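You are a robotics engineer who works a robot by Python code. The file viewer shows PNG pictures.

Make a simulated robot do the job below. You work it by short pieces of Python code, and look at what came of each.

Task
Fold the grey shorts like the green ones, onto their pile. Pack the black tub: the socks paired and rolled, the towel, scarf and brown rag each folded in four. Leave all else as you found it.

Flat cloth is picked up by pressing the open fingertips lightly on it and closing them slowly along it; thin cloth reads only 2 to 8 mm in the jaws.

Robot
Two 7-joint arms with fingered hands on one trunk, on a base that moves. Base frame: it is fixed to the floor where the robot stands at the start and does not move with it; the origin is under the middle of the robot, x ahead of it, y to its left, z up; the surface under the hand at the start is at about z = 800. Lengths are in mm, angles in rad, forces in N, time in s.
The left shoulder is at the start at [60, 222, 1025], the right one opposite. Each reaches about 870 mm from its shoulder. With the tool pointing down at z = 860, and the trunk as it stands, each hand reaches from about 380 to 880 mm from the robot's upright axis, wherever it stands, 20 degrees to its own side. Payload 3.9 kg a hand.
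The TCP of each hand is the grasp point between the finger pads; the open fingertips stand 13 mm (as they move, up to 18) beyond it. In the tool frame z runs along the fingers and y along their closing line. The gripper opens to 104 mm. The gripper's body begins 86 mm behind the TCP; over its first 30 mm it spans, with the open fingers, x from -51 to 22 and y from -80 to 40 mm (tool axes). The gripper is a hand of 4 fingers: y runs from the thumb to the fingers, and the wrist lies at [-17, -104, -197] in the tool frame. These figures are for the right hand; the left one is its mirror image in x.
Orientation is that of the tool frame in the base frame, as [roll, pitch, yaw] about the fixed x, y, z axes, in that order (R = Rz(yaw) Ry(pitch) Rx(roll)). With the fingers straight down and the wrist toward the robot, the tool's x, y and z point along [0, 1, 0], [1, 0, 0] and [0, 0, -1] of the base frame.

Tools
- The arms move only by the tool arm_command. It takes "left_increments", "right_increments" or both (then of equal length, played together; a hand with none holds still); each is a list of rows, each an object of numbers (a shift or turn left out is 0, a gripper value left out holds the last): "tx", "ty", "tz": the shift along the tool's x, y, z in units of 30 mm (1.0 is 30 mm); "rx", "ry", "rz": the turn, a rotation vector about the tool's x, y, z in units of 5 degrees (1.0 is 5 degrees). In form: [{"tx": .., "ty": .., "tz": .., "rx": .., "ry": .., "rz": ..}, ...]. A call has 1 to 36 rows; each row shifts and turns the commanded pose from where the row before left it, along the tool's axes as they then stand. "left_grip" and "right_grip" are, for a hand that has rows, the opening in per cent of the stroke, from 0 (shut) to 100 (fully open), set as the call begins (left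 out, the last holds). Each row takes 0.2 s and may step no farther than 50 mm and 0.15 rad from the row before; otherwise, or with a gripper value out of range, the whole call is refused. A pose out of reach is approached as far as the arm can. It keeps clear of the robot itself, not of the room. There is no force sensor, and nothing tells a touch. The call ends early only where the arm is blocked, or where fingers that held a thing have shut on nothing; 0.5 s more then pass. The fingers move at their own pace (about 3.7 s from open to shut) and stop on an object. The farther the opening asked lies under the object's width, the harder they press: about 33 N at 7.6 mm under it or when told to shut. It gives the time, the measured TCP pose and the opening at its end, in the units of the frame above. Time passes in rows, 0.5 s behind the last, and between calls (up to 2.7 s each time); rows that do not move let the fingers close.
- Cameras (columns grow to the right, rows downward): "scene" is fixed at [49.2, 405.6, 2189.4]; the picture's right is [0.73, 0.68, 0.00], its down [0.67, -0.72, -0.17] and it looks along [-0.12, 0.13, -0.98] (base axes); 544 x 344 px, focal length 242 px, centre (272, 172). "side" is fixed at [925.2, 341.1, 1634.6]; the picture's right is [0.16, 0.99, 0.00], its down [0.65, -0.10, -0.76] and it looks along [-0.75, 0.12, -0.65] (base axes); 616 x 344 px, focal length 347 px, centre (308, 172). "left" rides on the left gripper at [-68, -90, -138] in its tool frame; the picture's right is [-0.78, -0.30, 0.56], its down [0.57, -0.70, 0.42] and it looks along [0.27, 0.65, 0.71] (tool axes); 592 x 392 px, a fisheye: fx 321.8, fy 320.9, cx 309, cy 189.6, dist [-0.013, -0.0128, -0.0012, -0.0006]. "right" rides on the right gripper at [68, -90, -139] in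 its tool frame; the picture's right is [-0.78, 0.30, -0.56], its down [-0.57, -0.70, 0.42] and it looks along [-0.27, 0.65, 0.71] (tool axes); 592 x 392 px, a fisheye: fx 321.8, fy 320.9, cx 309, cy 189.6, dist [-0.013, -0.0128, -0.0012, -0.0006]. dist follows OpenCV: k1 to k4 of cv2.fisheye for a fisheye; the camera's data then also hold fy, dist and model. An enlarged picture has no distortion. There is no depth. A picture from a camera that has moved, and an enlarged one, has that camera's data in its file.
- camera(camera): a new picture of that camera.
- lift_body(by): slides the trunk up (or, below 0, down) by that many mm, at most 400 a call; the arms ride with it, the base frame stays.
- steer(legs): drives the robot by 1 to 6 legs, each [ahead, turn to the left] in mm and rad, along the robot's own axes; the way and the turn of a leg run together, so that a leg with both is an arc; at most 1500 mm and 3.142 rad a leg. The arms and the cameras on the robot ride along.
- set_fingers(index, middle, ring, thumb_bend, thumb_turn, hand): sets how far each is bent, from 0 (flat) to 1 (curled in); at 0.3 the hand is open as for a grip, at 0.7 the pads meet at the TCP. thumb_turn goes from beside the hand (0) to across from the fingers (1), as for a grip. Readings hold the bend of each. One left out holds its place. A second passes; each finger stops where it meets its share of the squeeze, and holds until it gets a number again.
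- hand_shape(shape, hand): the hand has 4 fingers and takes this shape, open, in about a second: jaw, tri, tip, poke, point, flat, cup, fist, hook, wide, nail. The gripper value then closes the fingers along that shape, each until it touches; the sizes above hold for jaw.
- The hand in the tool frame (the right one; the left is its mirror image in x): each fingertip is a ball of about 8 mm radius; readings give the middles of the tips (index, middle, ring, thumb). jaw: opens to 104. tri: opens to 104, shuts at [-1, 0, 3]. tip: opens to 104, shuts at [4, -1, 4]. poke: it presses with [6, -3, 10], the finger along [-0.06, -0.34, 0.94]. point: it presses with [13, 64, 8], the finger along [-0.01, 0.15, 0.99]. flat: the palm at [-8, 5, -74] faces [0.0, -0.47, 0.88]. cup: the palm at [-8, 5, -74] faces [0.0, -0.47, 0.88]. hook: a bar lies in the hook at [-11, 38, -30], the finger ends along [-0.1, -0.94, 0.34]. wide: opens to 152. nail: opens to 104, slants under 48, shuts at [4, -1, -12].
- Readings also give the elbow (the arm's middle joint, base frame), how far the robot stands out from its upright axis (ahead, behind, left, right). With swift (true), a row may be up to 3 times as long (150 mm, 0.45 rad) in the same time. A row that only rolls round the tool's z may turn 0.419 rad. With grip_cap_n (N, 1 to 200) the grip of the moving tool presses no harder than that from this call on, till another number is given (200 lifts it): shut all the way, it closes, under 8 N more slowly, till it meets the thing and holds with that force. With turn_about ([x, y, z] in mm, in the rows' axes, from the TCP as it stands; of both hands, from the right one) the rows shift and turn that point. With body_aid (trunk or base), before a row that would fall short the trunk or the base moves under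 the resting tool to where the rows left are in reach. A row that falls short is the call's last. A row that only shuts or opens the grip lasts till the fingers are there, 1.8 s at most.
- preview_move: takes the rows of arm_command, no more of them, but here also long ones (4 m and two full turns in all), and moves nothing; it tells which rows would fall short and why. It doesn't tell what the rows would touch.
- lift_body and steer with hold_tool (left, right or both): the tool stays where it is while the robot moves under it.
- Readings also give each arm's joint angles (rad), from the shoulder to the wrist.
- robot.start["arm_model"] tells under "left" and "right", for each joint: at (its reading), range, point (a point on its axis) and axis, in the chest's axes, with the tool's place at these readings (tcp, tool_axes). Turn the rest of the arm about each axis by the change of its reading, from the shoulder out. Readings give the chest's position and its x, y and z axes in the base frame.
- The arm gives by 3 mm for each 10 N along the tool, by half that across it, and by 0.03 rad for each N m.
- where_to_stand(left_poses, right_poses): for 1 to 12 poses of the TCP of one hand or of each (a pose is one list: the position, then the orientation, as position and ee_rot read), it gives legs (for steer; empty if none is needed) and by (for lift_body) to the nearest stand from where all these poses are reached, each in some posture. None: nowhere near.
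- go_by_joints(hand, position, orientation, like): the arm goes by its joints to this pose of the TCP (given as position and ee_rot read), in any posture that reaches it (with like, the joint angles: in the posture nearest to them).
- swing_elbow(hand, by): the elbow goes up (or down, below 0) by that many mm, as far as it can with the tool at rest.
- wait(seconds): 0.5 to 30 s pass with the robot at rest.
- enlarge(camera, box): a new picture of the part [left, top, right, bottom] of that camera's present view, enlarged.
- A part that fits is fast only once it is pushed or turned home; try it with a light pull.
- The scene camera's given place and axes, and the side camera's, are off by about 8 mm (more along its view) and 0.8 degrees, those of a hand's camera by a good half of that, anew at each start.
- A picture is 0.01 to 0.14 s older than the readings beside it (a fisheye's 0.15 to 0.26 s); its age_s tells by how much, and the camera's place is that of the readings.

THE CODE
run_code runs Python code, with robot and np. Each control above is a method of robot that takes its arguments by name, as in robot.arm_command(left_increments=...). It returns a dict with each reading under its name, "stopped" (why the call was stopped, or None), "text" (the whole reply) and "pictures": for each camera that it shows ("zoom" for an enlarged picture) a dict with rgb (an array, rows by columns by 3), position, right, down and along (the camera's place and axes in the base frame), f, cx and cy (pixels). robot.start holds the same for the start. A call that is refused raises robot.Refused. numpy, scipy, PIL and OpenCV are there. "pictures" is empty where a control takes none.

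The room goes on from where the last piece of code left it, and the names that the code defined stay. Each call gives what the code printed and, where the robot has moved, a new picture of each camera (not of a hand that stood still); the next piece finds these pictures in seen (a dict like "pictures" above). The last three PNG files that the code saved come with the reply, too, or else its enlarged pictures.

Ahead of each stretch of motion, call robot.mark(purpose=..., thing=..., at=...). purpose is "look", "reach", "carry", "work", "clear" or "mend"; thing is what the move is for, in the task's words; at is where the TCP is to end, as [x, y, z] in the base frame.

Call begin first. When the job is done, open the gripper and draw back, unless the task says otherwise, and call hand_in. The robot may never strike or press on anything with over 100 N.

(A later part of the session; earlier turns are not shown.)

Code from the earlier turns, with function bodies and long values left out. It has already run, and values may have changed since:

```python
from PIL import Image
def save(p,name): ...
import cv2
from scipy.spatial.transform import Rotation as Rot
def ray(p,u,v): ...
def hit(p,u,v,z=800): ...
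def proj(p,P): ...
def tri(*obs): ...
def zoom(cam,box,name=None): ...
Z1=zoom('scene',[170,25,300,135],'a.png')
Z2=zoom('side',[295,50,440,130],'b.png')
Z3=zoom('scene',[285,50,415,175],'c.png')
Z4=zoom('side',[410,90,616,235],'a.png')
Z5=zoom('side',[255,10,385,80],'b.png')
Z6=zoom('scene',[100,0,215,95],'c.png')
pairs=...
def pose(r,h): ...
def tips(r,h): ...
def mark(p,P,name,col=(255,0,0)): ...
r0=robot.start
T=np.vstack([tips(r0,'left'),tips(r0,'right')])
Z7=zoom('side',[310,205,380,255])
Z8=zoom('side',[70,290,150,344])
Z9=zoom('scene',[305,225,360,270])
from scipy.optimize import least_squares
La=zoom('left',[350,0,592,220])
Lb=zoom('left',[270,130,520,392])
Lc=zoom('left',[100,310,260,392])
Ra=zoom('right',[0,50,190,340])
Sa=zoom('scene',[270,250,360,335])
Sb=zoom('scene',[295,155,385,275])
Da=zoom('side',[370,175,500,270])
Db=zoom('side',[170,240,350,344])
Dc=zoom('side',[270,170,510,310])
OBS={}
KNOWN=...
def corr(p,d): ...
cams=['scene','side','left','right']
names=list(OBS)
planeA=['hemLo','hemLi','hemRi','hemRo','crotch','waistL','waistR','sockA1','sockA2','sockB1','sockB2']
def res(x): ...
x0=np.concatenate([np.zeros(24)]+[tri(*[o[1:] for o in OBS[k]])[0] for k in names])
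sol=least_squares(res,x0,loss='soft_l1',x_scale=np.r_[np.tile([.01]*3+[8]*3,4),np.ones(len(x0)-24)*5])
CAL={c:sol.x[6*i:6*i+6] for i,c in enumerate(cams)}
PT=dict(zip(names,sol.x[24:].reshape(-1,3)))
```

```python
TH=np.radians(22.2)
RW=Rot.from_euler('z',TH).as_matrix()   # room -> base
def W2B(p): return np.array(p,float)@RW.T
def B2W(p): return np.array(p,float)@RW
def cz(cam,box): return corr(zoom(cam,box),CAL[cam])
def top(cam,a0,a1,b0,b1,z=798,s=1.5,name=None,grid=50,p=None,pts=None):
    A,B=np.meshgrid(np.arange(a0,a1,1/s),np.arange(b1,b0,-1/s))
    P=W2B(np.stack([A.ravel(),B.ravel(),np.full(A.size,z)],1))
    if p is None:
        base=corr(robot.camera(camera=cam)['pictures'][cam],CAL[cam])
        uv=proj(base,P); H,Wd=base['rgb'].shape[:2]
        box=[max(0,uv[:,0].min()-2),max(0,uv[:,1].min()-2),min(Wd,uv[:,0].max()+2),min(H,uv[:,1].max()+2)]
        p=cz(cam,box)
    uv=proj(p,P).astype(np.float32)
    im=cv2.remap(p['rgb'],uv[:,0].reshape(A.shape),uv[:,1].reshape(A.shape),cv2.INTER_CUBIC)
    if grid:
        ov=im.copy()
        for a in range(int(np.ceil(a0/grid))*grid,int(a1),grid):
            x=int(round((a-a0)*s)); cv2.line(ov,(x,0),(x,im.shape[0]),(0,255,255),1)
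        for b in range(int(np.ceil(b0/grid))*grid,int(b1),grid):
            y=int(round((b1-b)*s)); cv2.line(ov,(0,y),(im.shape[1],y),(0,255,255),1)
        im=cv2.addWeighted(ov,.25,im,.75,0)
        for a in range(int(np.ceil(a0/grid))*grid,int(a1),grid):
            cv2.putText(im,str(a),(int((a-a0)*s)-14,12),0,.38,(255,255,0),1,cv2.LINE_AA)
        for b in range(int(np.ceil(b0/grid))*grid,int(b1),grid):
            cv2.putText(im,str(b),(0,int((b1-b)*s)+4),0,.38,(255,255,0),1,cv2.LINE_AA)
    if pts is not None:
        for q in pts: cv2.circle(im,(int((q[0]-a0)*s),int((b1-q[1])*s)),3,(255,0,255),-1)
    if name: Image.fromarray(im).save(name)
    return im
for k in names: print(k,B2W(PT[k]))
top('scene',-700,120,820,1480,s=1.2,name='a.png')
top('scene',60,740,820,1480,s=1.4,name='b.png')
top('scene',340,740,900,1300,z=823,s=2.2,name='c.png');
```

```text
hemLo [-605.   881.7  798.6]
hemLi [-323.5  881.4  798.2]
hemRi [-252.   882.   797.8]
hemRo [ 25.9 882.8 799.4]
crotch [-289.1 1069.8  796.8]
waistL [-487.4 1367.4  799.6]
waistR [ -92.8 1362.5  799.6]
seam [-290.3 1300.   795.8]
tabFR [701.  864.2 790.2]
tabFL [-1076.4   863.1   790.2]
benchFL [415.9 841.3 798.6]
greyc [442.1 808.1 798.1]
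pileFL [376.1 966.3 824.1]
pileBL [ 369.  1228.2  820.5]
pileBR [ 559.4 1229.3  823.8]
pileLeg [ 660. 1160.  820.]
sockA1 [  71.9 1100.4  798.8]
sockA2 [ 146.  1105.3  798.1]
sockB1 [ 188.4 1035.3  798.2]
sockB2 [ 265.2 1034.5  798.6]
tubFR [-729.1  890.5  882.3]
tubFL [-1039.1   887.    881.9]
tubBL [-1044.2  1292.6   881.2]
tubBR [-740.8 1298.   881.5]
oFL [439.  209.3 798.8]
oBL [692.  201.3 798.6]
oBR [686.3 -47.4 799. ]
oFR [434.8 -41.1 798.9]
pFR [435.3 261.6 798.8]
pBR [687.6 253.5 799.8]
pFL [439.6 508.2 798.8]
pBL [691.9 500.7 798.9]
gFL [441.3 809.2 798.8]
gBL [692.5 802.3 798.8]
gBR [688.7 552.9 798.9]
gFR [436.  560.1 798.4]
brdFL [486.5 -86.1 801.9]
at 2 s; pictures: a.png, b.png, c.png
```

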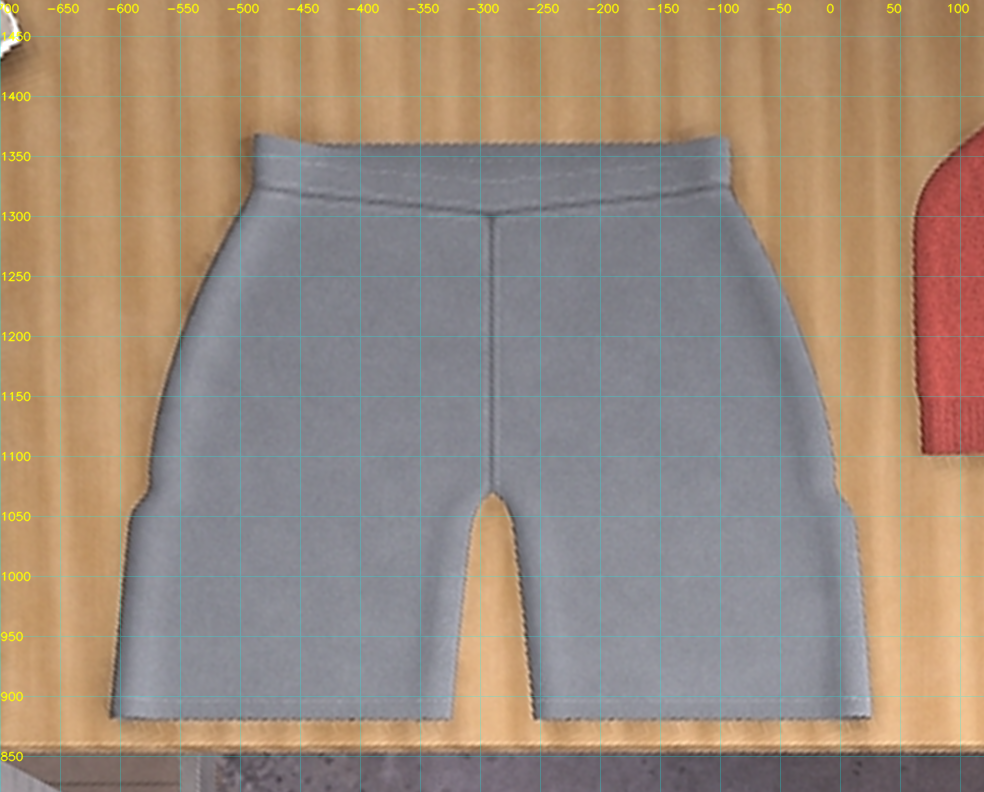

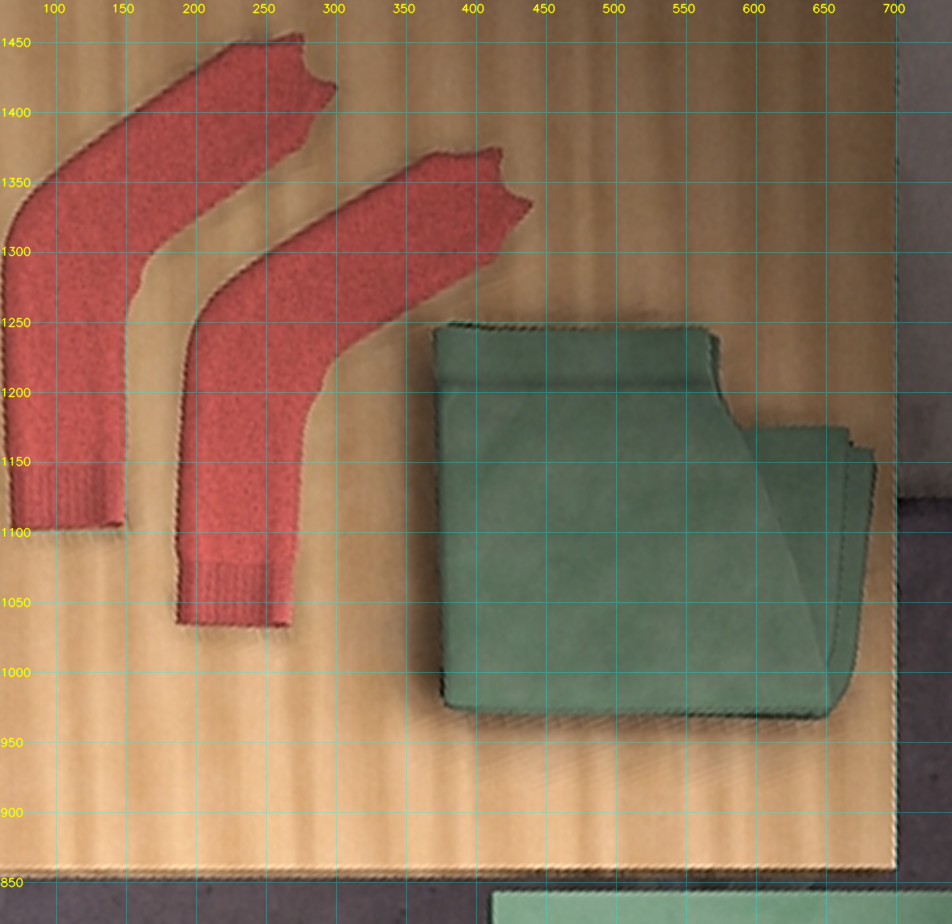

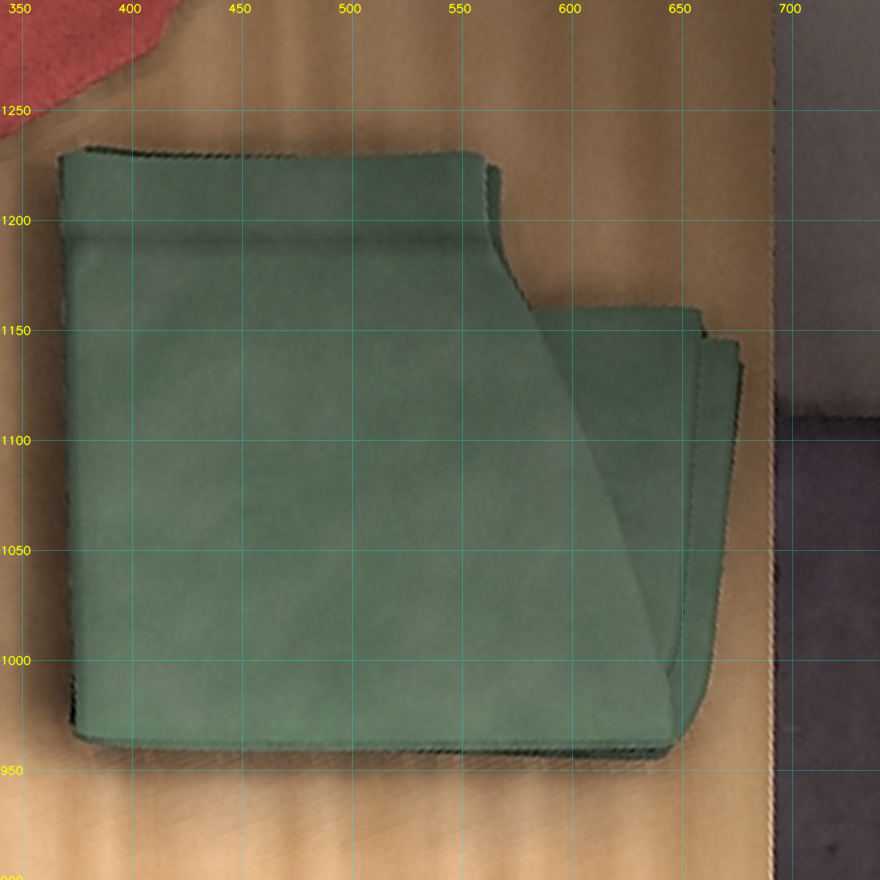

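```python
Q1=cz('side',[40,30,340,344]); save(Q1,'a.png')
Q2=cz('scene',[130,190,300,344]); save(Q2,'b.png')
Q3=cz('side',[230,40,450,230]); save(Q3,'c.png')
```

```text
at 2 s; pictures: a.png, b.png, c.png
```

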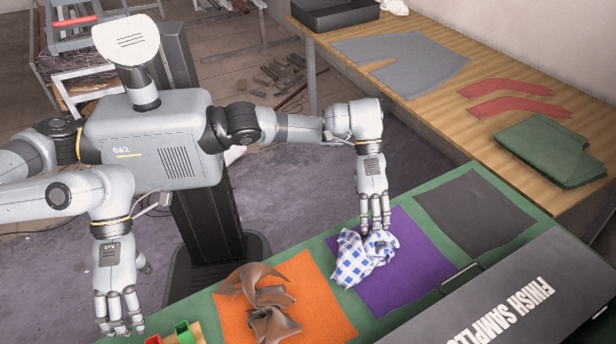

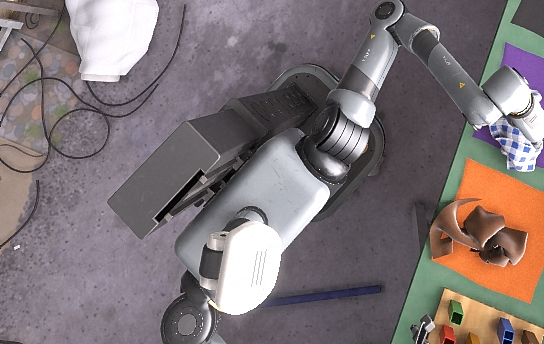

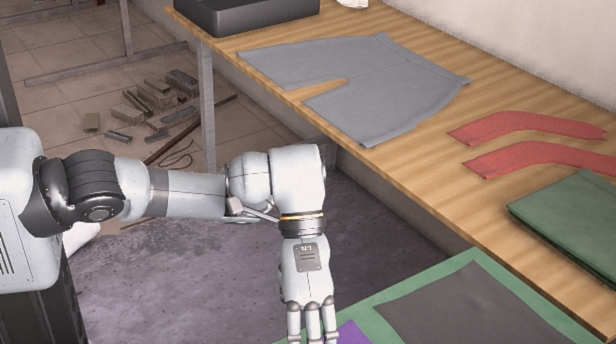

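```python
SC=corr(robot.camera(camera='scene')['pictures']['scene'],CAL['scene'])
top('scene',-1500,900,-600,1500,z=0,s=0.42,grid=200,name='a.png',p=SC)
top('scene',-500,500,-400,500,z=120,s=0.9,grid=100,name='b.png')
top('scene',-1500,1200,-400,1700,z=795,s=0.38,grid=200,name='c.png',p=SC)
AM=robot.start['arm_model']
class Arm:
    def __init__(s,h):
        m=AM[h]; s.h=h; s.q0=np.array(m['at']); s.rng=np.array(m['range']); s.P=np.array(m['point']); s.A=np.array(m['axis']); s.A/=np.linalg.norm(s.A,axis=1)[:,None]
        s.tcp=np.array(m['tcp']); s.R0=Rot.from_matrix(np.array(m['tool_axes']).T).as_matrix()
    def fk(s,q,full=False):
        R=np.eye(3); t=np.zeros(3); Ps=[];As=[]
        for i in range(7):
            Ps.append(R@s.P[i]+t); As.append(R@s.A[i])
            a=s.A[i]; th=q[i]-s.q0[i]; K=np.array([[0,-a[2],a[1]],[a[2],0,-a[0]],[-a[1],a[0],0]])
            Ri=np.eye(3)+np.sin(th)*K+(1-np.cos(th))*K@K
            t=t+R@(s.P[i]-Ri@s.P[i]); R=R@Ri
        p=R@s.tcp+t; Rt=R@s.R0
        return (p,Rt,np.array(Ps),np.array(As)) if full else (p,Rt)
    def ik(s,p,R,q,it=60,mg=0.05,center=0.02):
        q=np.array(q,float); lo=s.rng[:,0]+mg; hi=s.rng[:,1]-mg; mid=s.rng.mean(1); half=(s.rng[:,1]-s.rng[:,0])/2
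        for k in range(it):
            pp,RR,Ps,As=s.fk(q,True)
            e=np.r_[(p-pp)/300,Rot.from_matrix(R@RR.T).as_rotvec()]
            J=np.vstack([np.cross(As,pp-Ps).T/300,As.T])
            w=np.ones(7)
            for _ in range(2):
                Jw=J*w; Ji=(Jw.T@np.linalg.inv(Jw@Jw.T+1e-3*np.eye(6)))*w[:,None]
                dq=Ji@e
                bad=((q<=lo+1e-6)&(dq<0))|((q>=hi-1e-6)&(dq>0))
                if not bad.any(): break
                w[bad]=0
            if k<it-8: 
                g=-center*10*((q-mid)/half)**5; dq+=g-Ji@(J@g)
            n=np.abs(dq).max()
            if n>.3: dq*=.3/n
            q=np.clip(q+dq,lo,hi)
            if n<2e-4: break
        pp,RR=s.fk(q)
        return q,np.linalg.norm(p-pp),np.linalg.norm(Rot.from_matrix(R@RR.T).as_rotvec())
ARM={h:Arm(h) for h in('left','right')}
for h in ARM: print(ARM[h].fk(ARM[h].q0))
```

```text
(array([343.4, 503.6, -77.6]), array([[-0.,  1.,  0.],
       [ 1.,  0., -0.],
       [-0.,  0., -1.]]))
(array([505.8,  36.5, -62. ]), array([[ 0.,  1.,  0.],
       [ 1., -0.,  0.],
       [ 0.,  0., -1.]]))
at 2 s; pictures: a.png, b.png, c.png
```

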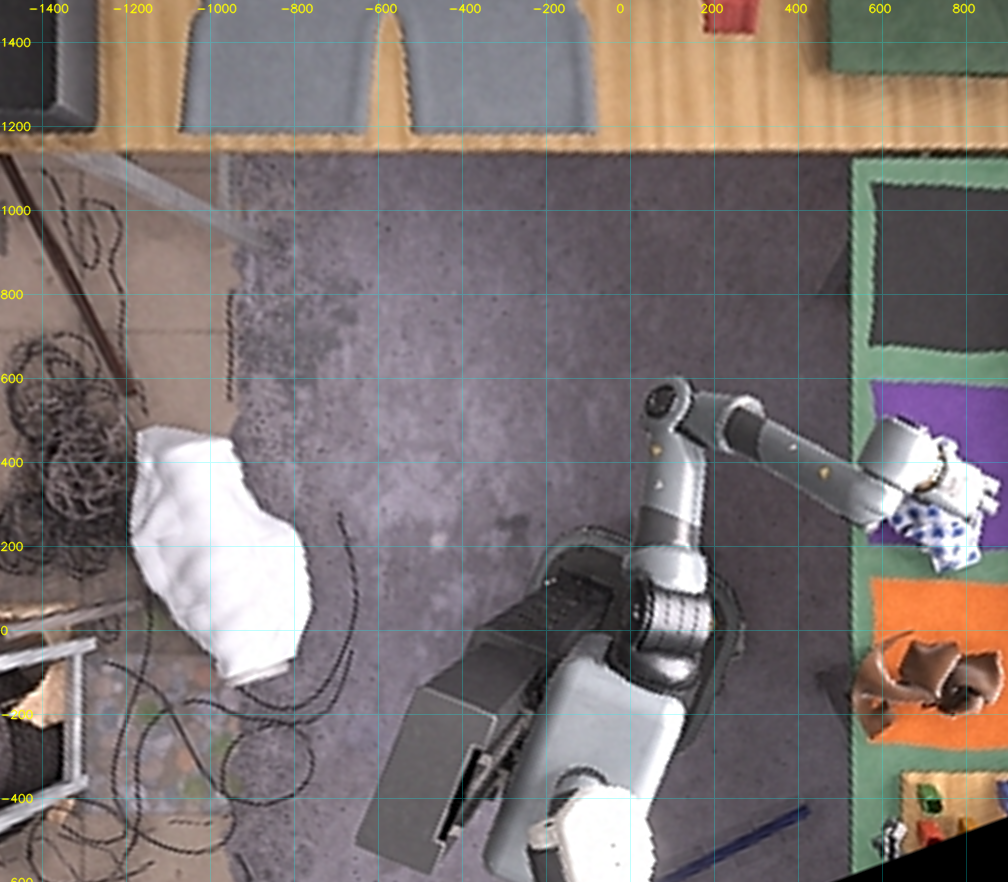

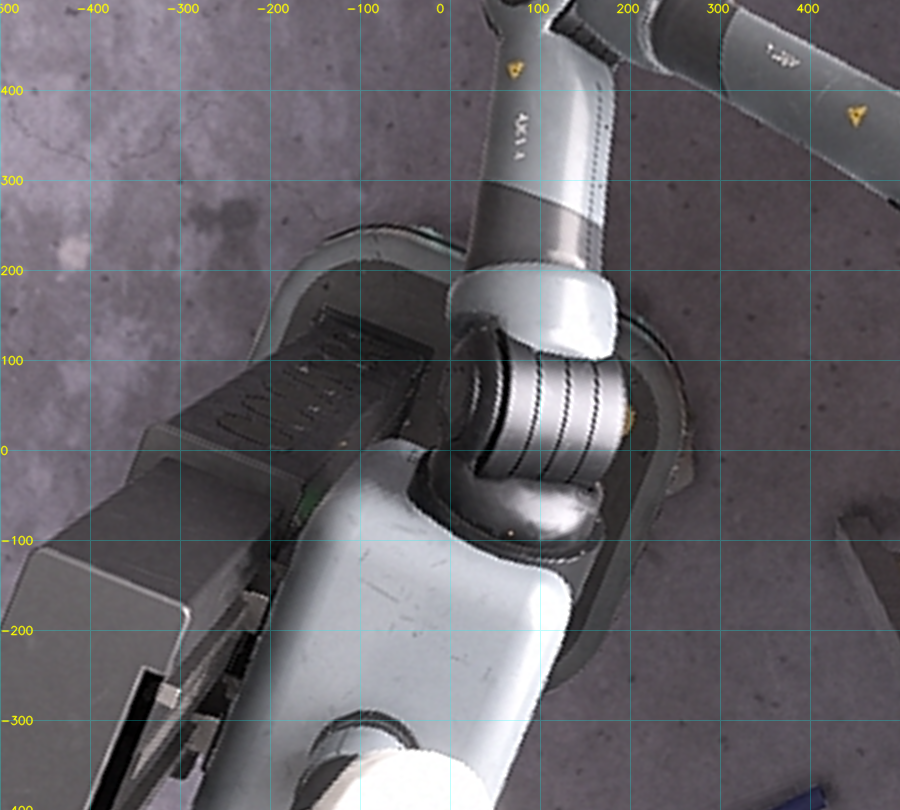

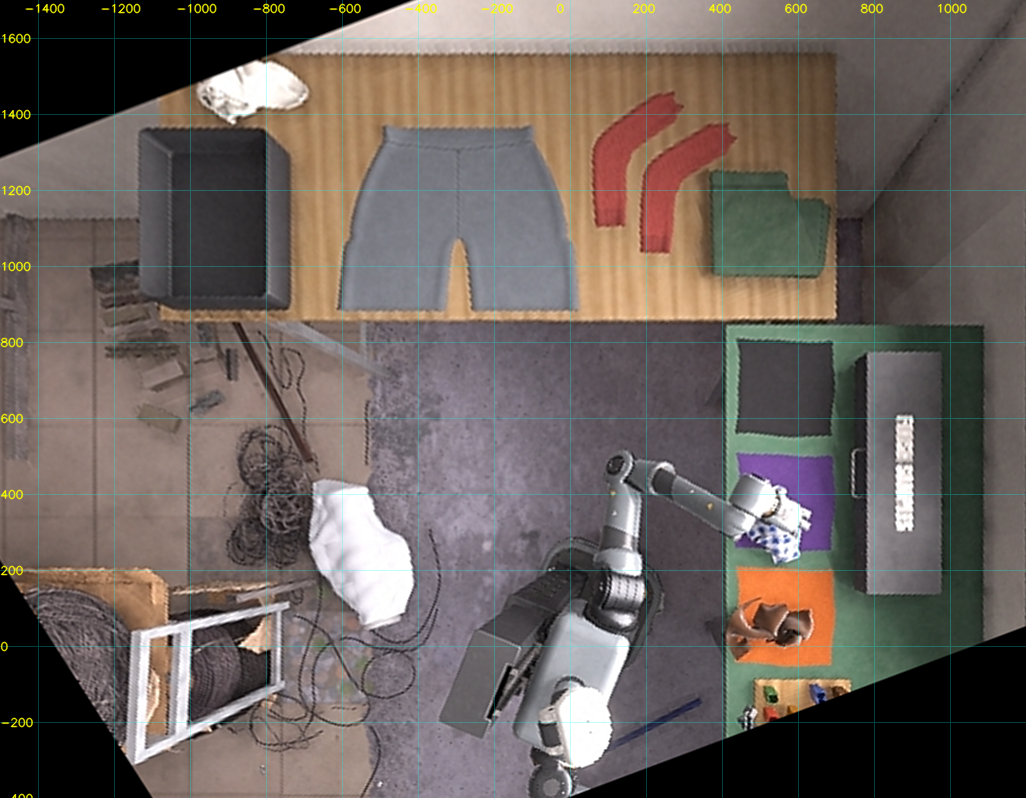

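```python
from scipy.interpolate import PchipInterpolator
from scipy.spatial.transform import RotationSpline, Slerp
ST={'r':robot.start}
def Rz(d): return Rot.from_euler('z',d,degrees=True).as_matrix()
R_DOWN=np.array([[0,1,0],[1,0,0],[0,0,-1.]])
def ori(yaw,pitch=0,roll=0):
    "room frame: tool y (thumb->fingers) at yaw deg; pitch>0 tilts the fingers toward +y; roll about tool y"
    return Rz(yaw)@R_DOWN@Rot.from_euler('x',-pitch,degrees=True).as_matrix()@Rot.from_euler('y',roll,degrees=True).as_matrix()
def cur(h,r=None):
    p,R=pose(r or ST['r'],h); return B2W(p),RW.T@R
def stand(r=None):
    x,y,t=(r or ST['r'])['robot x, y, heading']; w=B2W([x,y,0]); return np.array([w[0],w[1],np.degrees(t-TH)])
def yawof(R): return np.degrees(np.arctan2(R[1,1],R[0,1]))
def rows_of(p,R,seq):
    out=[]
    for q,Q in seq:
        t=R.T@(np.array(q,float)-p)/30; w=Rot.from_matrix(R.T@Q).as_rotvec()/np.radians(5)
        out.append(dict(tx=float(t[0]),ty=float(t[1]),tz=float(t[2]),rx=float(w[0]),ry=float(w[1]),rz=float(w[2]))); p,R=np.array(q,float),Q
    return out
def virt(st,seq,dz=0):
    s=stand(); M=Rz(s[2]-st[2])
    return [(M@(np.array(q,float)-[st[0],st[1],dz])+[s[0],s[1],0],M@Q) for q,Q in seq]
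def prev(L=None,R=None,st=None,dz=0):
    kw={}
    for h,seq in(('left',L),('right',R)):
        if seq is not None:
            if st is not None: seq=virt(st,seq,dz)
            kw[h+'_increments']=rows_of(*cur(h),seq)
    return robot.preview_move(**kw)
print(stand(),cur('left')[0],yawof(cur('left')[1]),cur('right')[0])
st=(-480,600,75)
L=[([-560,1150,950],ori(60)),([-475,1345,815],ori(30))]
R=[([-450,950,950],ori(130)),([-585,905,815],ori(170))]
x=prev(L,R,st); print(x.keys()); print(x['text'])
```

```text
[ -3.1   1.7 -22.3] [508.6 336.6 944.4] -22.12857294118036 [ 482.4 -157.3  960.2]
dict_keys(['stopped', 'text', 'every row is in reach', 'left fingertips at the last pose, as now bent (base frame)', 'right fingertips at the last pose, as now bent (base frame)', 'pictures'])
every row is in reach
left fingertips at the last pose, as now bent (base frame): [[751.0, 138.0, 812.0], [768.0, 154.0, 811.0], [785.0, 171.0, 815.0], [675.0, 231.0, 814.0]]
right fingertips at the last pose, as now bent (base frame): [[247.0, 238.0, 812.0], [270.0, 241.0, 811.0], [294.0, 242.0, 815.0], [269.0, 121.0, 814.0]]
at 2 s; pictures: scene, side
```

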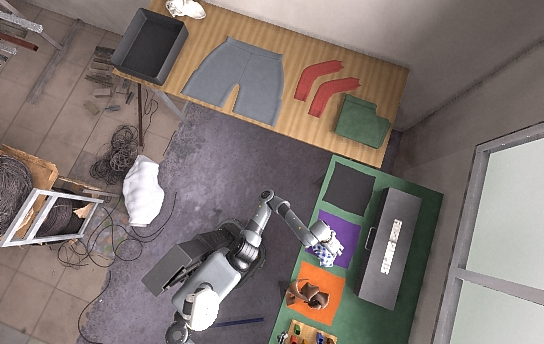

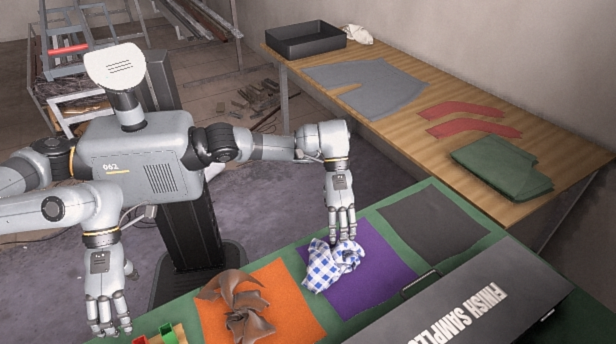

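```python
def arc(p0,p1,n,hs=0.9,z0=812):
    p0=np.array(p0,float);p1=np.array(p1,float); r=np.linalg.norm(p1-p0)/2; out=[]
    for t in np.linspace(0,np.pi,n):
        q=p0+(p1-p0)*(1-np.cos(t))/2; out.append(np.r_[q,z0+hs*r*np.sin(t)])
    return out
def short(x): return x['text'].split('left fingertips')[0].split('right fingertips')[0].strip().replace('\n',' | ')[:330]
for st in [(-480,600,75),(-480,600,60),(-450,620,65),(-500,640,55),(-420,620,70)]:
  for dz in (0,80):
    n=7
    Lp=arc([-462,1340],[-118,1340],n,.8); Rp=arc([-578,908],[-2,908],n,.6)
    L=[([-560,1150,950],ori(60))]+[(p,ori(20,0,0)) for p in Lp]
    R=[([-450,950,950],ori(130))]+[(p,ori(175)) for p in Rp]
    print(st,dz,short(prev(L,R,st,dz)))
```

```text
(-480, 600, 75) 0 left hand would fall short: row 6, 7, 8 (row 6: the arm is stretched; short by 79.0 mm and 0.0 rad; no clear posture reaches the last pose from here; it does with the base 200.0 mm ahead and 0.0 to the left and the trunk moved by 150.0; with body_aid the robot looks for a place from which the rows are in reach) | right hand woul
(-480, 600, 75) 80 left hand would fall short: row 6, 7, 8 (row 6: the arm is stretched; short by 64.0 mm and 0.0 rad; no clear posture reaches the last pose from here; it does with the base 200.0 mm ahead and 0.0 to the left and the trunk moved by -300.0; with body_aid the robot looks for a place from which the rows are in reach) | right hand wou
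(-480, 600, 60) 0 left hand would fall short: row 7, 8 (row 7: the arm is stretched; short by 17.0 mm and 0.0 rad; no clear posture reaches the last pose from here; it does with the base 100.0 mm ahead and 0.0 to the left; it does with the tool turned by [0.052, -0.524, 0.0] rad about the base axes; with body_aid the robot looks for a place from 
(-480, 600, 60) 80 left hand would fall short: row 2, 3, 4, 5, 6, 7, 8 (row 2: joint 1, 2 at its end (1 is at the shoulder); short by 46.0 mm and 0.122 rad; no clear posture reaches the last pose from here; it does with the base 100.0 mm ahead and 0.0 to the left; with body_aid the robot looks for a place from which the rows are in reach) | right 
(-450, 620, 65) 0 left hand would fall short: row 8 (row 8: the arm is stretched; short by 32.0 mm and 0.0 rad; no clear posture reaches the last pose from here; it does with the base 100.0 mm ahead and 0.0 to the left; it does with the tool turned by [0.0, -0.524, 0.0] rad about the base axes; with body_aid the robot looks for a place from which
(-450, 620, 65) 80 left hand would fall short: row 2, 3, 4, 5, 6, 7, 8 (row 2: joint 1, 2 at its end (1 is at the shoulder); short by 48.0 mm and 0.14 rad; no clear posture reaches the last pose from here; it does with the base 100.0 mm ahead and 0.0 to the left; it does with the tool turned by [0.0, -0.524, 0.0] rad about the base axes; with body
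(-500, 640, 55) 0 left hand would fall short: row 1, 5, 6, 7, 8 (row 1: joint 4 at its end (1 is at the shoulder); short by 78.0 mm and 0.035 rad; another posture of the arm reaches the last pose; with body_aid the robot looks for a place from which the rows are in reach) | right hand would fall short: row 2, 3, 4, 5, 6, 7, 8 (row 2: joint 7 at i
(-500, 640, 55) 80 left hand would fall short: row 1, 2, 5, 6, 7, 8 (row 1: joint 4 at its end (1 is at the shoulder); short by 105.0 mm and 0.052 rad; another posture of the arm reaches the last pose; with body_aid the robot looks for a place from which the rows are in reach) | right hand would fall short: row 2, 3, 4, 5, 6, 7, 8 (row 2: joint 7 
(-420, 620, 70) 0 left hand would fall short: row 8 (row 8: the arm would meet the other arm; short by 59.0 mm and 0.0 rad; no clear posture reaches the last pose from here; it does with the base 100.0 mm ahead and 0.0 to the left; it does with the tool turned by [-0.052, -0.524, 0.0] rad about the base axes; with body_aid the robot looks for a p
(-420, 620, 70) 80 left hand would fall short: row 7, 8 (row 7: the arm would meet the other arm; short by 12.0 mm and 0.0 rad; no clear posture reaches the last pose from here; it does with the base 100.0 mm ahead and 0.0 to the left; it does with the tool turned by [-0.052, -0.524, 0.0] rad about the base axes; with body_aid the robot looks for
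at 2 s; pictures: scene, side
```

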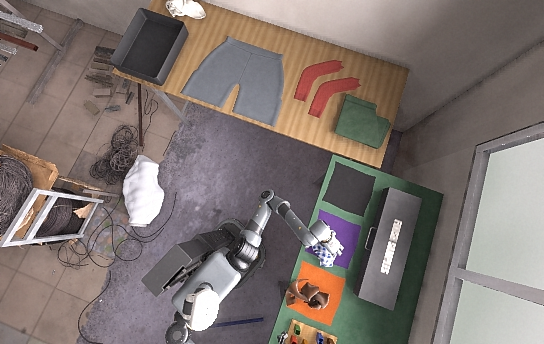

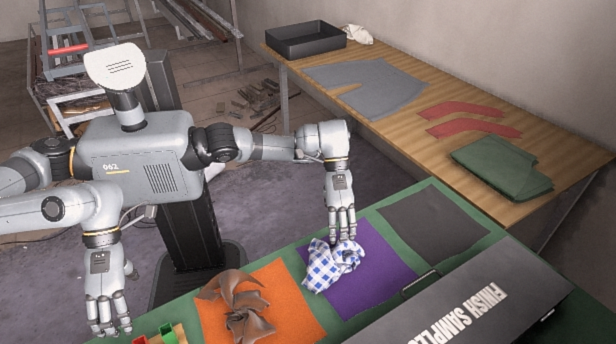

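```python
def tochest(st,cz_,p,R):
    M=Rz(-st[2]); return M@(np.array(p,float)-[st[0],st[1],cz_]), M@R
def segd(p1,q1,p2,q2):
    t=np.linspace(0,1,7)[:,None]; A=p1+(q1-p1)*t; B=p2+(q2-p2)*t
    return np.sqrt(((A[:,None]-B[None])**2).sum(2)).min()
def caps(h,q):
    p,R,Ps,As=ARM[h].fk(q,True); sx=1 if h=='right' else -1
    return [(Ps[1],Ps[3],58),(Ps[3],Ps[5],52),(Ps[5],p+R@[-10*sx,-10,-80],55),(p+R@[-10*sx,0,-80],p,45),(p+R@[68*sx,-90,-139],p+R@[68*sx,-90,-139],30)]
def chestd(c):
    d=1e9
    for a,b,r in c[1:]:
        P=a+(b-a)*np.linspace(0,1,6)[:,None]
        e=np.maximum(np.maximum([-110,-150,-150]-P,P-[120,150,110]),0); d=min(d,np.linalg.norm(e,axis=1).min()-r)
    return d
def clear(ql,qr):
    A=caps('left',ql);B=caps('right',qr)
    return min(min(segd(a[0],a[1],b[0],b[1])-a[2]-b[2] for a in A for b in B),chestd(A),chestd(B))
QN={'right':np.array(AM['right']['at']),'left':np.array(AM['right']['at'])*[1,1,-1,1,-1,-1,-1]}
print(ARM['left'].fk(QN['left'])[0])
def margin(h,q): r=ARM[h].rng; return np.minimum(q-r[:,0],r[:,1]-q).min()
def track(h,st,cz_,seq,q=None):
    q=QN[h] if q is None else q; out=[]
    for p,R in seq:
        q,e,er=ARM[h].ik(*tochest(st,cz_,p,R),q,it=30); out.append((q,e+300*er))
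    return out
import itertools,time
def evalpair(st,cz_,PL,PR):
    (ql,el),=track('left',st,cz_,[PL]); (qr,er),=track('right',st,cz_,[PR])
    return el,er,clear(ql,qr),ql,qr
for st in [(-420,600,85),(-460,600,80),(-500,580,75),(-500,600,80),(-520,580,80),(-480,600,88),(-540,580,72)]:
    for cz_ in (1022,1100):
        el,er,c,ql,qr=evalpair(st,cz_,([-462,1338,812],ori(25)),([-578,910,812],ori(175)))
        print(st,cz_,round(el),round(er),round(c),ql.round(1),qr.round(1))
print('end')
for st in [(-420,600,50),(-420,620,40),(-380,640,50),(-350,640,55),(-400,660,45),(-330,620,55),(-300,640,60)]:
    for cz_ in (1022,1100):
        el,er,c,ql,qr=evalpair(st,cz_,([-118,1338,812],ori(0)),([-2,910,812],ori(165)))
        print(st,cz_,round(el),round(er),round(c),ql.round(1),qr.round(1))
```

```text
[132.  377.  463.4]
(-420, 600, 85) 1022 0 6 4 [ 1.1  0.5 -0.5  1.   1.2 -1.3 -0.6] [ 1.7  0.5 -1.5  1.9 -1.6  0.7 -3. ]
(-420, 600, 85) 1100 0 0 25 [ 1.   0.4 -0.4  0.9  1.1 -1.3 -0.7] [ 1.7  0.4 -1.7  1.8 -1.6  0.5 -2.9]
(-460, 600, 80) 1022 0 82 35 [ 1.   0.5 -0.5  1.1  1.2 -1.3 -0.5] [ 1.6  0.6 -1.4  2.  -1.7  0.8 -3. ]
(-460, 600, 80) 1100 0 46 41 [ 0.9  0.4 -0.4  1.1  1.1 -1.2 -0.6] [ 1.7  0.5 -1.7  1.9 -1.7  0.5 -3. ]
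(-500, 580, 75) 1022 0 118 55 [ 1.1  0.5 -0.5  1.1  1.1 -1.3 -0.5] [ 1.5  0.7 -1.3  2.  -1.7  0.8 -3. ]
(-500, 580, 75) 1100 0 148 70 [ 1.   0.4 -0.4  1.   1.1 -1.2 -0.6] [ 2.1  0.5 -2.1  1.9 -1.5  0.1 -3. ]
(-500, 600, 80) 1022 0 53 41 [ 1.1  0.4 -0.5  1.1  1.1 -1.3 -0.4] [ 1.5  0.7 -1.4  2.1 -1.7  0.8 -3. ]
(-500, 600, 80) 1100 0 75 59 [ 1.   0.3 -0.4  1.   1.  -1.2 -0.5] [ 1.8  0.6 -1.9  2.  -1.7  0.3 -3. ]
(-520, 580, 80) 1022 0 112 45 [ 1.2  0.3 -0.4  0.8  1.1 -1.3 -0.5] [ 1.5  0.9 -1.4  2.1 -1.7  0.8 -3. ]
(-520, 580, 80) 1100 0 78 58 [ 1.1  0.3 -0.4  0.7  1.1 -1.2 -0.6] [ 2.   0.6 -2.1  2.  -1.5  0.1 -3. ]
(-480, 600, 88) 1022 0 24 29 [ 1.3  0.2 -0.5  0.8  1.1 -1.3 -0.6] [ 1.8  0.8 -1.7  2.1 -1.5  0.5 -3. ]
(-480, 600, 88) 1100 0 0 48 [ 1.2  0.2 -0.5  0.7  1.1 -1.2 -0.7] [ 1.8  0.7 -1.8  2.  -1.7  0.4 -2.9]
(-540, 580, 72) 1022 0 159 69 [ 1.   0.5 -0.4  1.1  1.1 -1.3 -0.4] [ 1.5  0.8 -1.4  2.1 -1.6  0.7 -3. ]
(-540, 580, 72) 1100 0 181 97 [ 1.   0.4 -0.4  1.   1.  -1.2 -0.5] [ 2.1  0.6 -2.1  1.9 -1.5  0.1 -3. ]
end
(-420, 600, 50) 1022 0 609 196 [ 1.1  0.6 -0.4  0.8  1.3 -1.3 -0.7] [ 0.5  0.6 -0.1  1.3 -1.6  1.8 -3. ]
(-420, 600, 50) 1100 0 607 224 [ 1.1  0.5 -0.4  0.7  1.2 -1.2 -0.8] [ 0.3  0.8 -0.3  1.6 -1.6  1.5 -3. ]
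(-420, 620, 40) 1022 0 636 174 [ 0.8  0.9 -0.3  1.3  1.3 -1.3 -0.5] [ 0.6  0.4 -0.1  1.2 -1.7  1.9 -3. ]
(-420, 620, 40) 1100 0 699 182 [ 0.7  0.8 -0.3  1.2  1.3 -1.2 -0.6] [ 0.5  0.5 -0.2  1.2 -1.7  1.7 -3. ]
(-380, 640, 50) 1022 0 563 197 [ 0.9  0.8 -0.4  1.3  1.3 -1.4 -0.5] [ 0.3  0.6 -0.1  1.6 -1.6  1.9 -3. ]
(-380, 640, 50) 1100 0 624 221 [ 0.8  0.6 -0.3  1.2  1.2 -1.3 -0.6] [ 0.2  0.8 -0.2  1.6 -1.6  1.6 -3. ]
(-350, 640, 55) 1022 0 515 233 [ 0.9  0.7 -0.4  1.3  1.3 -1.4 -0.5] [ 0.3  0.9 -0.2  1.7 -1.4  1.6 -3. ]
(-350, 640, 55) 1100 0 661 216 [ 0.8  0.6 -0.4  1.2  1.2 -1.3 -0.6] [ 0.1  0.7  0.   1.6 -1.7  1.6 -3. ]
(-400, 660, 45) 1022 0 587 185 [ 0.8  0.8 -0.3  1.4  1.3 -1.3 -0.4] [ 0.4  0.5 -0.1  1.5 -1.6  1.9 -3. ]
(-400, 660, 45) 1100 0 632 211 [ 0.7  0.7 -0.3  1.4  1.1 -1.3 -0.5] [ 0.3  0.7 -0.2  1.5 -1.6  1.7 -3. ]
(-330, 620, 55) 1022 0 554 196 [ 0.9  0.7 -0.4  1.2  1.3 -1.4 -0.6] [ 0.3  0.6 -0.   1.7 -1.7  1.8 -3. ]
(-330, 620, 55) 1100 0 662 222 [ 0.9  0.6 -0.4  1.1  1.2 -1.3 -0.7] [ 0.1  0.8 -0.1  1.6 -1.7  1.6 -3. ]
(-300, 640, 60) 1022 0 371 136 [ 0.9  0.7 -0.4  1.3  1.3 -1.4 -0.6] [ 0.5  0.7 -0.2  2.2 -1.8  1.8 -3. ]
(-300, 640, 60) 1100 0 588 212 [ 0.8  0.6 -0.4  1.2  1.2 -1.3 -0.7] [-0.   0.8  0.   1.8 -1.7  1.6 -3. ]
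at 2 s; pictures: none, as the robot has not moved
```

```python
print('end')
for st in [(-380,620,55),(-350,640,60),(-330,620,60),(-300,630,65),(-300,600,60),(-260,620,68),(-260,650,72)]:
    for cz_ in (1022,1100):
      for y in (135,150):
        el,er,c,ql,qr=evalpair(st,cz_,([-118,1338,812],ori(10)),([-2,910,812],ori(y)))
        print(st,cz_,y,round(el),round(er),round(c),ql.round(1),qr.round(1))
print('start')
for st in [(-380,620,95),(-350,640,100),(-330,620,100),(-330,620,110),(-380,640,90),(-380,640,105)]:
    for cz_ in (1022,1100):
        el,er,c,ql,qr=evalpair(st,cz_,([-462,1338,812],ori(10)),([-578,910,812],ori(190)))
        print(st,cz_,round(el),round(er),round(c),ql.round(1),qr.round(1))
```

```text
end
(-380, 620, 55) 1022 135 0 430 230 [ 1.   0.6 -0.4  1.1  1.1 -1.3 -0.4] [ 0.2  0.9  0.1  1.9 -1.8  1.5 -3. ]
(-380, 620, 55) 1022 150 0 496 218 [ 1.   0.6 -0.4  1.1  1.1 -1.3 -0.4] [ 0.2  0.7  0.1  1.8 -1.7  1.6 -3. ]
(-380, 620, 55) 1100 135 0 524 211 [ 0.9  0.5 -0.4  1.1  1.  -1.2 -0.5] [-0.   1.3 -0.1  1.9 -1.6  1.  -3. ]
(-380, 620, 55) 1100 150 0 625 211 [ 0.9  0.5 -0.4  1.1  1.  -1.2 -0.5] [ 0.   0.9 -0.   1.7 -1.7  1.4 -3. ]
(-350, 640, 60) 1022 135 0 318 217 [ 1.   0.6 -0.5  1.2  1.1 -1.3 -0.4] [ 0.1  1.2 -0.1  2.1 -1.5  1.2 -3. ]
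(-350, 640, 60) 1022 150 0 398 223 [ 1.   0.6 -0.5  1.2  1.1 -1.3 -0.4] [ 0.1  0.9  0.1  2.  -1.7  1.6 -3. ]
(-350, 640, 60) 1100 135 0 170 146 [ 0.9  0.5 -0.4  1.2  1.  -1.2 -0.5] [ 1.7  1.6 -2.   2.3 -1.7  0.5 -3. ]
(-350, 640, 60) 1100 150 0 513 202 [ 0.9  0.5 -0.4  1.2  1.  -1.2 -0.5] [-0.1  1.   0.1  1.9 -1.8  1.4 -3. ]
(-330, 620, 60) 1022 135 0 313 212 [ 1.   0.6 -0.4  1.2  1.2 -1.3 -0.4] [ 0.2  1.   0.   2.1 -1.8  1.5 -3. ]
(-330, 620, 60) 1022 150 0 428 224 [ 1.   0.6 -0.4  1.2  1.2 -1.3 -0.4] [ 0.2  0.9  0.   1.9 -1.7  1.6 -3. ]
(-330, 620, 60) 1100 135 0 182 169 [ 0.9  0.5 -0.4  1.1  1.1 -1.2 -0.5] [ 2.2  1.3 -2.5  2.2 -1.6  0.1 -3. ]
(-330, 620, 60) 1100 150 0 537 209 [ 0.9  0.5 -0.4  1.1  1.1 -1.2 -0.5] [-0.   0.9  0.   1.9 -1.8  1.4 -3. ]
(-300, 630, 65) 1022 135 0 231 165 [ 1.   0.5 -0.5  1.2  1.2 -1.3 -0.5] [ 0.1  1.4 -0.1  2.2 -1.6  1.1 -3. ]
(-300, 630, 65) 1022 150 0 334 200 [ 1.   0.5 -0.5  1.2  1.2 -1.3 -0.5] [ 0.1  1.1 -0.1  2.1 -1.5  1.4 -3. ]
(-300, 630, 65) 1100 135 0 70 112 [ 0.9  0.4 -0.4  1.1  1.1 -1.3 -0.6] [ 2.1  1.3 -2.5  2.3 -1.9  0.1 -3. ]
(-300, 630, 65) 1100 150 0 420 191 [ 0.9  0.4 -0.4  1.1  1.1 -1.3 -0.6] [-0.1  1.5 -0.1  2.1 -1.6  0.8 -3. ]
(-300, 600, 60) 1022 135 0 309 205 [ 1.   0.6 -0.4  1.1  1.2 -1.3 -0.5] [ 0.2  1.1 -0.1  2.1 -1.8  1.3 -3. ]
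(-300, 600, 60) 1022 150 0 424 209 [ 1.   0.6 -0.4  1.1  1.2 -1.3 -0.5] [ 0.2  0.8 -0.   1.9 -1.8  1.6 -3. ]
(-300, 600, 60) 1100 135 0 107 165 [ 0.9  0.5 -0.4  1.1  1.1 -1.3 -0.6] [ 2.3  0.9 -2.5  2.1 -2.1 -0.1 -2.4]
(-300, 600, 60) 1100 150 0 516 216 [ 0.9  0.5 -0.4  1.1  1.1 -1.3 -0.6] [ 0.   1.  -0.1  1.9 -1.8  1.3 -3. ]
(-260, 620, 68) 1022 135 0 185 135 [ 1.   0.5 -0.5  1.2  1.2 -1.4 -0.5] [ 0.2  1.5 -0.2  2.3 -1.6  1.  -3. ]
(-260, 620, 68) 1022 150 0 282 155 [ 1.   0.5 -0.5  1.2  1.2 -1.4 -0.5] [ 0.2  1.4 -0.2  2.3 -1.6  1.1 -3. ]
(-260, 620, 68) 1100 135 0 41 103 [ 0.9  0.4 -0.4  1.1  1.1 -1.3 -0.6] [ 2.1  1.3 -2.5  2.3 -1.8  0.1 -3. ]
(-260, 620, 68) 1100 150 0 71 109 [ 0.9  0.4 -0.4  1.1  1.1 -1.3 -0.6] [ 2.2  1.1 -2.5  2.4 -2.6  0.  -2.1]
(-260, 650, 72) 1022 135 0 133 90 [ 1.   0.5 -0.5  1.3  1.2 -1.4 -0.5] [ 0.2  1.5 -0.2  2.5 -1.7  1.1 -3. ]
(-260, 650, 72) 1022 150 0 277 128 [ 1.   0.5 -0.5  1.3  1.2 -1.4 -0.5] [ 0.   1.2 -0.   2.3 -1.5  1.3 -3. ]
(-260, 650, 72) 1100 135 0 48 72 [ 0.9  0.4 -0.5  1.2  1.1 -1.3 -0.6] [ 2.   1.6 -2.5  2.4 -2.   0.3 -3. ]
(-260, 650, 72) 1100 150 0 90 74 [ 0.9  0.4 -0.5  1.2  1.1 -1.3 -0.6] [ 2.   1.4 -2.5  2.4 -2.   0.2 -3. ]
start
(-380, 620, 95) 1022 4 96 -7 [ 1.5  0.2 -0.7  0.4  1.5 -1.4 -1.1] [ 1.9  0.7 -1.7  1.9 -1.5  0.5 -3. ]
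(-380, 620, 95) 1100 15 102 22 [ 1.4  0.2 -0.8  0.4  1.6 -1.3 -1.2] [ 2.   0.5 -2.   1.8 -1.5  0.2 -3. ]
(-350, 640, 100) 1022 3 52 -21 [ 1.5  0.2 -0.7  0.4  1.5 -1.4 -1.2] [ 1.8  0.6 -1.6  1.9 -1.5  0.6 -3. ]
(-350, 640, 100) 1100 14 3 8 [ 1.4  0.2 -0.8  0.4  1.6 -1.3 -1.2] [ 1.8  0.5 -1.8  1.8 -1.6  0.4 -3. ]
(-330, 620, 100) 1022 29 61 -34 [ 1.6  0.1 -0.7  0.2  1.6 -1.4 -1.3] [ 2.   0.6 -1.8  1.8 -1.4  0.4 -3. ]
(-330, 620, 100) 1100 35 75 -8 [ 1.4  0.1 -0.7  0.3  1.6 -1.3 -1.3] [ 1.9  0.4 -1.9  1.7 -1.5  0.3 -3. ]
(-330, 620, 110) 1022 75 5 -40 [ 1.6 -0.1 -0.7  0.2  1.6 -1.4 -1.3] [ 1.7  0.7 -1.5  1.9 -1.6  0.7 -3. ]
(-330, 620, 110) 1100 79 0 -10 [ 1.4 -0.  -0.8  0.3  1.6 -1.3 -1.3] [ 1.7  0.6 -1.8  1.9 -1.7  0.5 -2.9]
(-380, 640, 90) 1022 0 102 -10 [ 1.1  0.5 -0.5  1.   1.4 -1.5 -0.9] [ 1.8  0.6 -1.6  1.9 -1.5  0.6 -3. ]
(-380, 640, 90) 1100 0 82 16 [ 1.   0.4 -0.5  0.9  1.3 -1.4 -1. ] [ 1.9  0.4 -1.9  1.8 -1.5  0.3 -3. ]
(-380, 640, 105) 1022 29 2 -15 [ 1.6 -0.  -0.7  0.3  1.6 -1.4 -1.2] [ 1.7  0.8 -1.5  2.1 -1.6  0.7 -3. ]
(-380, 640, 105) 1100 38 0 16 [ 1.4  0.  -0.8  0.4  1.6 -1.3 -1.2] [ 1.8  0.6 -1.8  2.  -1.7  0.4 -2.8]
at 2 s; pictures: none, as the robot has not moved
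```

```python
QN={'right':np.array([1.0,0.7,0.0,1.4,-1.3,1.3,0.6]),'left':np.array([1.0,0.7,0.0,1.4,1.3,-1.3,-0.6])}
print(ARM['left'].fk(QN['left'])[0],ARM['right'].fk(QN['right'])[0])
print('end')
for st in [(-460,620,50),(-420,620,55),(-380,620,55),(-350,640,60),(-300,630,65)]:
    for cz_ in (1022,1100):
      for y in (150,175):
        el,er,c,ql,qr=evalpair(st,cz_,([-118,1338,812],ori(10)),([-2,910,812],ori(y)))
        print(st,cz_,y,round(el),round(er),round(c),ql.round(1),qr.round(1))
print('start')
for st in [(-420,620,55),(-420,620,70),(-420,620,85),(-460,620,70),(-460,620,85),(-500,600,70),(-500,600,80),(-540,590,75)]:
    for cz_ in (1022,1100):
        el,er,c,ql,qr=evalpair(st,cz_,([-462,1338,812],ori(10)),([-578,910,812],ori(180)))
        print(st,cz_,round(el),round(er),round(c),ql.round(1),qr.round(1))
```

```text
[736.1 231.   25.7] [ 632.7 -111.8  169.7]
end
(-460, 620, 50) 1022 150 0 0 228 [ 1.1  0.5 -0.5  0.9  1.1 -1.2 -0.4] [ 0.8  1.1 -0.7  1.5 -1.2  1.4  1.9]
(-460, 620, 50) 1022 175 0 0 228 [ 1.1  0.5 -0.5  0.9  1.1 -1.2 -0.4] [ 1.1  1.  -1.   1.3 -1.1  1.6  1.4]
(-460, 620, 50) 1100 150 0 0 216 [ 1.   0.5 -0.5  0.8  1.1 -1.1 -0.5] [ 0.7  1.  -0.7  1.4 -1.3  1.4  1.8]
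(-460, 620, 50) 1100 175 0 0 216 [ 1.   0.5 -0.5  0.8  1.1 -1.1 -0.5] [ 0.9  0.9 -1.   1.3 -1.2  1.6  1.4]
(-420, 620, 55) 1022 150 0 0 226 [ 1.1  0.5 -0.5  1.   1.1 -1.3 -0.4] [ 0.7  1.2 -0.6  1.7 -1.2  1.4  2. ]
(-420, 620, 55) 1022 175 0 0 226 [ 1.1  0.5 -0.5  1.   1.1 -1.3 -0.4] [ 0.9  1.1 -0.9  1.6 -1.1  1.6  1.6]
(-420, 620, 55) 1100 150 0 0 213 [ 1.   0.4 -0.5  0.9  1.1 -1.1 -0.5] [ 0.5  1.1 -0.6  1.6 -1.4  1.3  1.9]
(-420, 620, 55) 1100 175 0 0 213 [ 1.   0.4 -0.5  0.9  1.1 -1.1 -0.5] [ 0.8  1.1 -0.9  1.5 -1.2  1.5  1.5]
(-380, 620, 55) 1022 150 0 0 231 [ 1.   0.6 -0.5  1.1  1.2 -1.3 -0.4] [ 0.6  1.2 -0.6  1.8 -1.3  1.3  2.1]
(-380, 620, 55) 1022 175 0 0 231 [ 1.   0.6 -0.5  1.1  1.2 -1.3 -0.4] [ 0.9  1.1 -0.8  1.7 -1.1  1.5  1.7]
(-380, 620, 55) 1100 150 0 0 216 [ 0.9  0.5 -0.4  1.1  1.1 -1.2 -0.5] [ 0.5  1.1 -0.6  1.7 -1.4  1.3  2. ]
(-380, 620, 55) 1100 175 0 0 216 [ 0.9  0.5 -0.4  1.1  1.1 -1.2 -0.5] [ 0.7  1.  -0.8  1.6 -1.3  1.5  1.6]
(-350, 640, 60) 1022 150 0 0 214 [ 1.   0.6 -0.5  1.2  1.2 -1.3 -0.4] [ 0.4  1.3 -0.4  2.  -1.3  1.3  2.2]
(-350, 640, 60) 1022 175 0 0 228 [ 1.   0.6 -0.5  1.2  1.2 -1.3 -0.4] [ 0.6  1.3 -0.7  1.9 -1.1  1.5  1.8]
(-350, 640, 60) 1100 150 0 0 210 [ 0.9  0.5 -0.5  1.2  1.1 -1.2 -0.4] [ 0.3  1.2 -0.4  1.9 -1.4  1.2  2.1]
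(-350, 640, 60) 1100 175 0 0 210 [ 0.9  0.5 -0.5  1.2  1.1 -1.2 -0.4] [ 0.5  1.2 -0.7  1.8 -1.3  1.4  1.7]
(-300, 630, 65) 1022 150 0 0 173 [ 1.   0.6 -0.5  1.2  1.2 -1.3 -0.4] [ 0.3  1.3 -0.3  2.1 -1.3  1.2  2.3]
(-300, 630, 65) 1022 175 0 0 218 [ 1.   0.6 -0.5  1.2  1.2 -1.3 -0.4] [ 0.5  1.3 -0.6  2.  -1.2  1.4  1.9]
(-300, 630, 65) 1100 150 0 0 173 [ 0.9  0.5 -0.5  1.1  1.1 -1.2 -0.5] [ 0.2  1.2 -0.4  2.1 -1.5  1.2  2.2]
(-300, 630, 65) 1100 175 0 0 210 [ 0.9  0.5 -0.5  1.1  1.1 -1.2 -0.5] [ 0.4  1.2 -0.6  1.9 -1.3  1.3  1.8]
start
(-420, 620, 55) 1022 0 0 -9 [ 0.3  1.2  0.   1.6  1.6 -1.4 -0.6] [ 1.4 -0.1 -1.2  1.5 -1.6  1.1  2.8]
(-420, 620, 55) 1100 0 0 10 [ 0.3  1.   0.   1.5  1.4 -1.3 -0.7] [ 1.1 -0.1 -1.3  1.5 -1.8  1.1  2.7]
(-420, 620, 70) 1022 0 0 11 [ 0.8  0.9 -0.4  1.4  1.5 -1.4 -0.7] [ 1.1  0.1 -1.1  1.7 -1.9  1.3  2.9]
(-420, 620, 70) 1100 0 0 35 [ 0.7  0.8 -0.3  1.3  1.4 -1.4 -0.8] [ 0.9  0.  -1.1  1.7 -2.1  1.3  2.8]
(-420, 620, 85) 1022 0 0 17 [ 1.2  0.5 -0.6  1.   1.4 -1.4 -0.8] [ 0.7  0.1 -0.8  1.9 -2.2  1.6  2.9]
(-420, 620, 85) 1100 0 0 41 [ 1.1  0.4 -0.5  0.9  1.3 -1.3 -0.9] [ 0.6  0.2 -0.9  1.9 -2.3  1.4  2.8]
(-460, 620, 70) 1022 0 0 31 [ 0.9  0.8 -0.4  1.4  1.4 -1.4 -0.6] [ 1.1  0.2 -1.   1.8 -1.9  1.3  2.9]
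(-460, 620, 70) 1100 0 0 49 [ 0.8  0.7 -0.4  1.3  1.3 -1.3 -0.7] [ 0.8  0.2 -1.1  1.8 -2.   1.3  2.7]
(-460, 620, 85) 1022 0 0 36 [ 1.2  0.4 -0.6  0.9  1.4 -1.4 -0.8] [ 0.7  0.2 -0.8  2.  -2.1  1.6  2.9]
(-460, 620, 85) 1100 0 0 59 [ 1.1  0.3 -0.6  0.8  1.3 -1.3 -0.9] [ 0.6  0.3 -0.9  2.  -2.2  1.4  2.8]
(-500, 600, 70) 1022 0 0 47 [ 1.   0.7 -0.4  1.2  1.4 -1.4 -0.7] [ 1.1  0.3 -1.   1.9 -1.8  1.3  2.8]
(-500, 600, 70) 1100 0 0 72 [ 0.9  0.6 -0.4  1.1  1.3 -1.3 -0.8] [ 0.8  0.3 -1.1  1.8 -1.9  1.3  2.7]
(-500, 600, 80) 1022 0 0 46 [ 1.2  0.4 -0.5  0.8  1.3 -1.4 -0.8] [ 0.9  0.4 -0.9  2.  -1.9  1.4  2.9]
(-500, 600, 80) 1100 0 0 69 [ 1.2  0.3 -0.5  0.7  1.3 -1.3 -0.9] [ 0.7  0.4 -0.9  2.  -2.   1.3  2.7]
(-540, 590, 75) 1022 0 0 60 [ 1.2  0.5 -0.5  0.8  1.3 -1.3 -0.8] [ 1.   0.5 -0.9  2.  -1.7  1.3  2.8]
(-540, 590, 75) 1100 0 0 83 [ 1.1  0.4 -0.5  0.7  1.3 -1.2 -0.9] [ 0.7  0.5 -1.   1.9 -1.9  1.3  2.6]
at 2 s; pictures: none, as the robot has not moved
```

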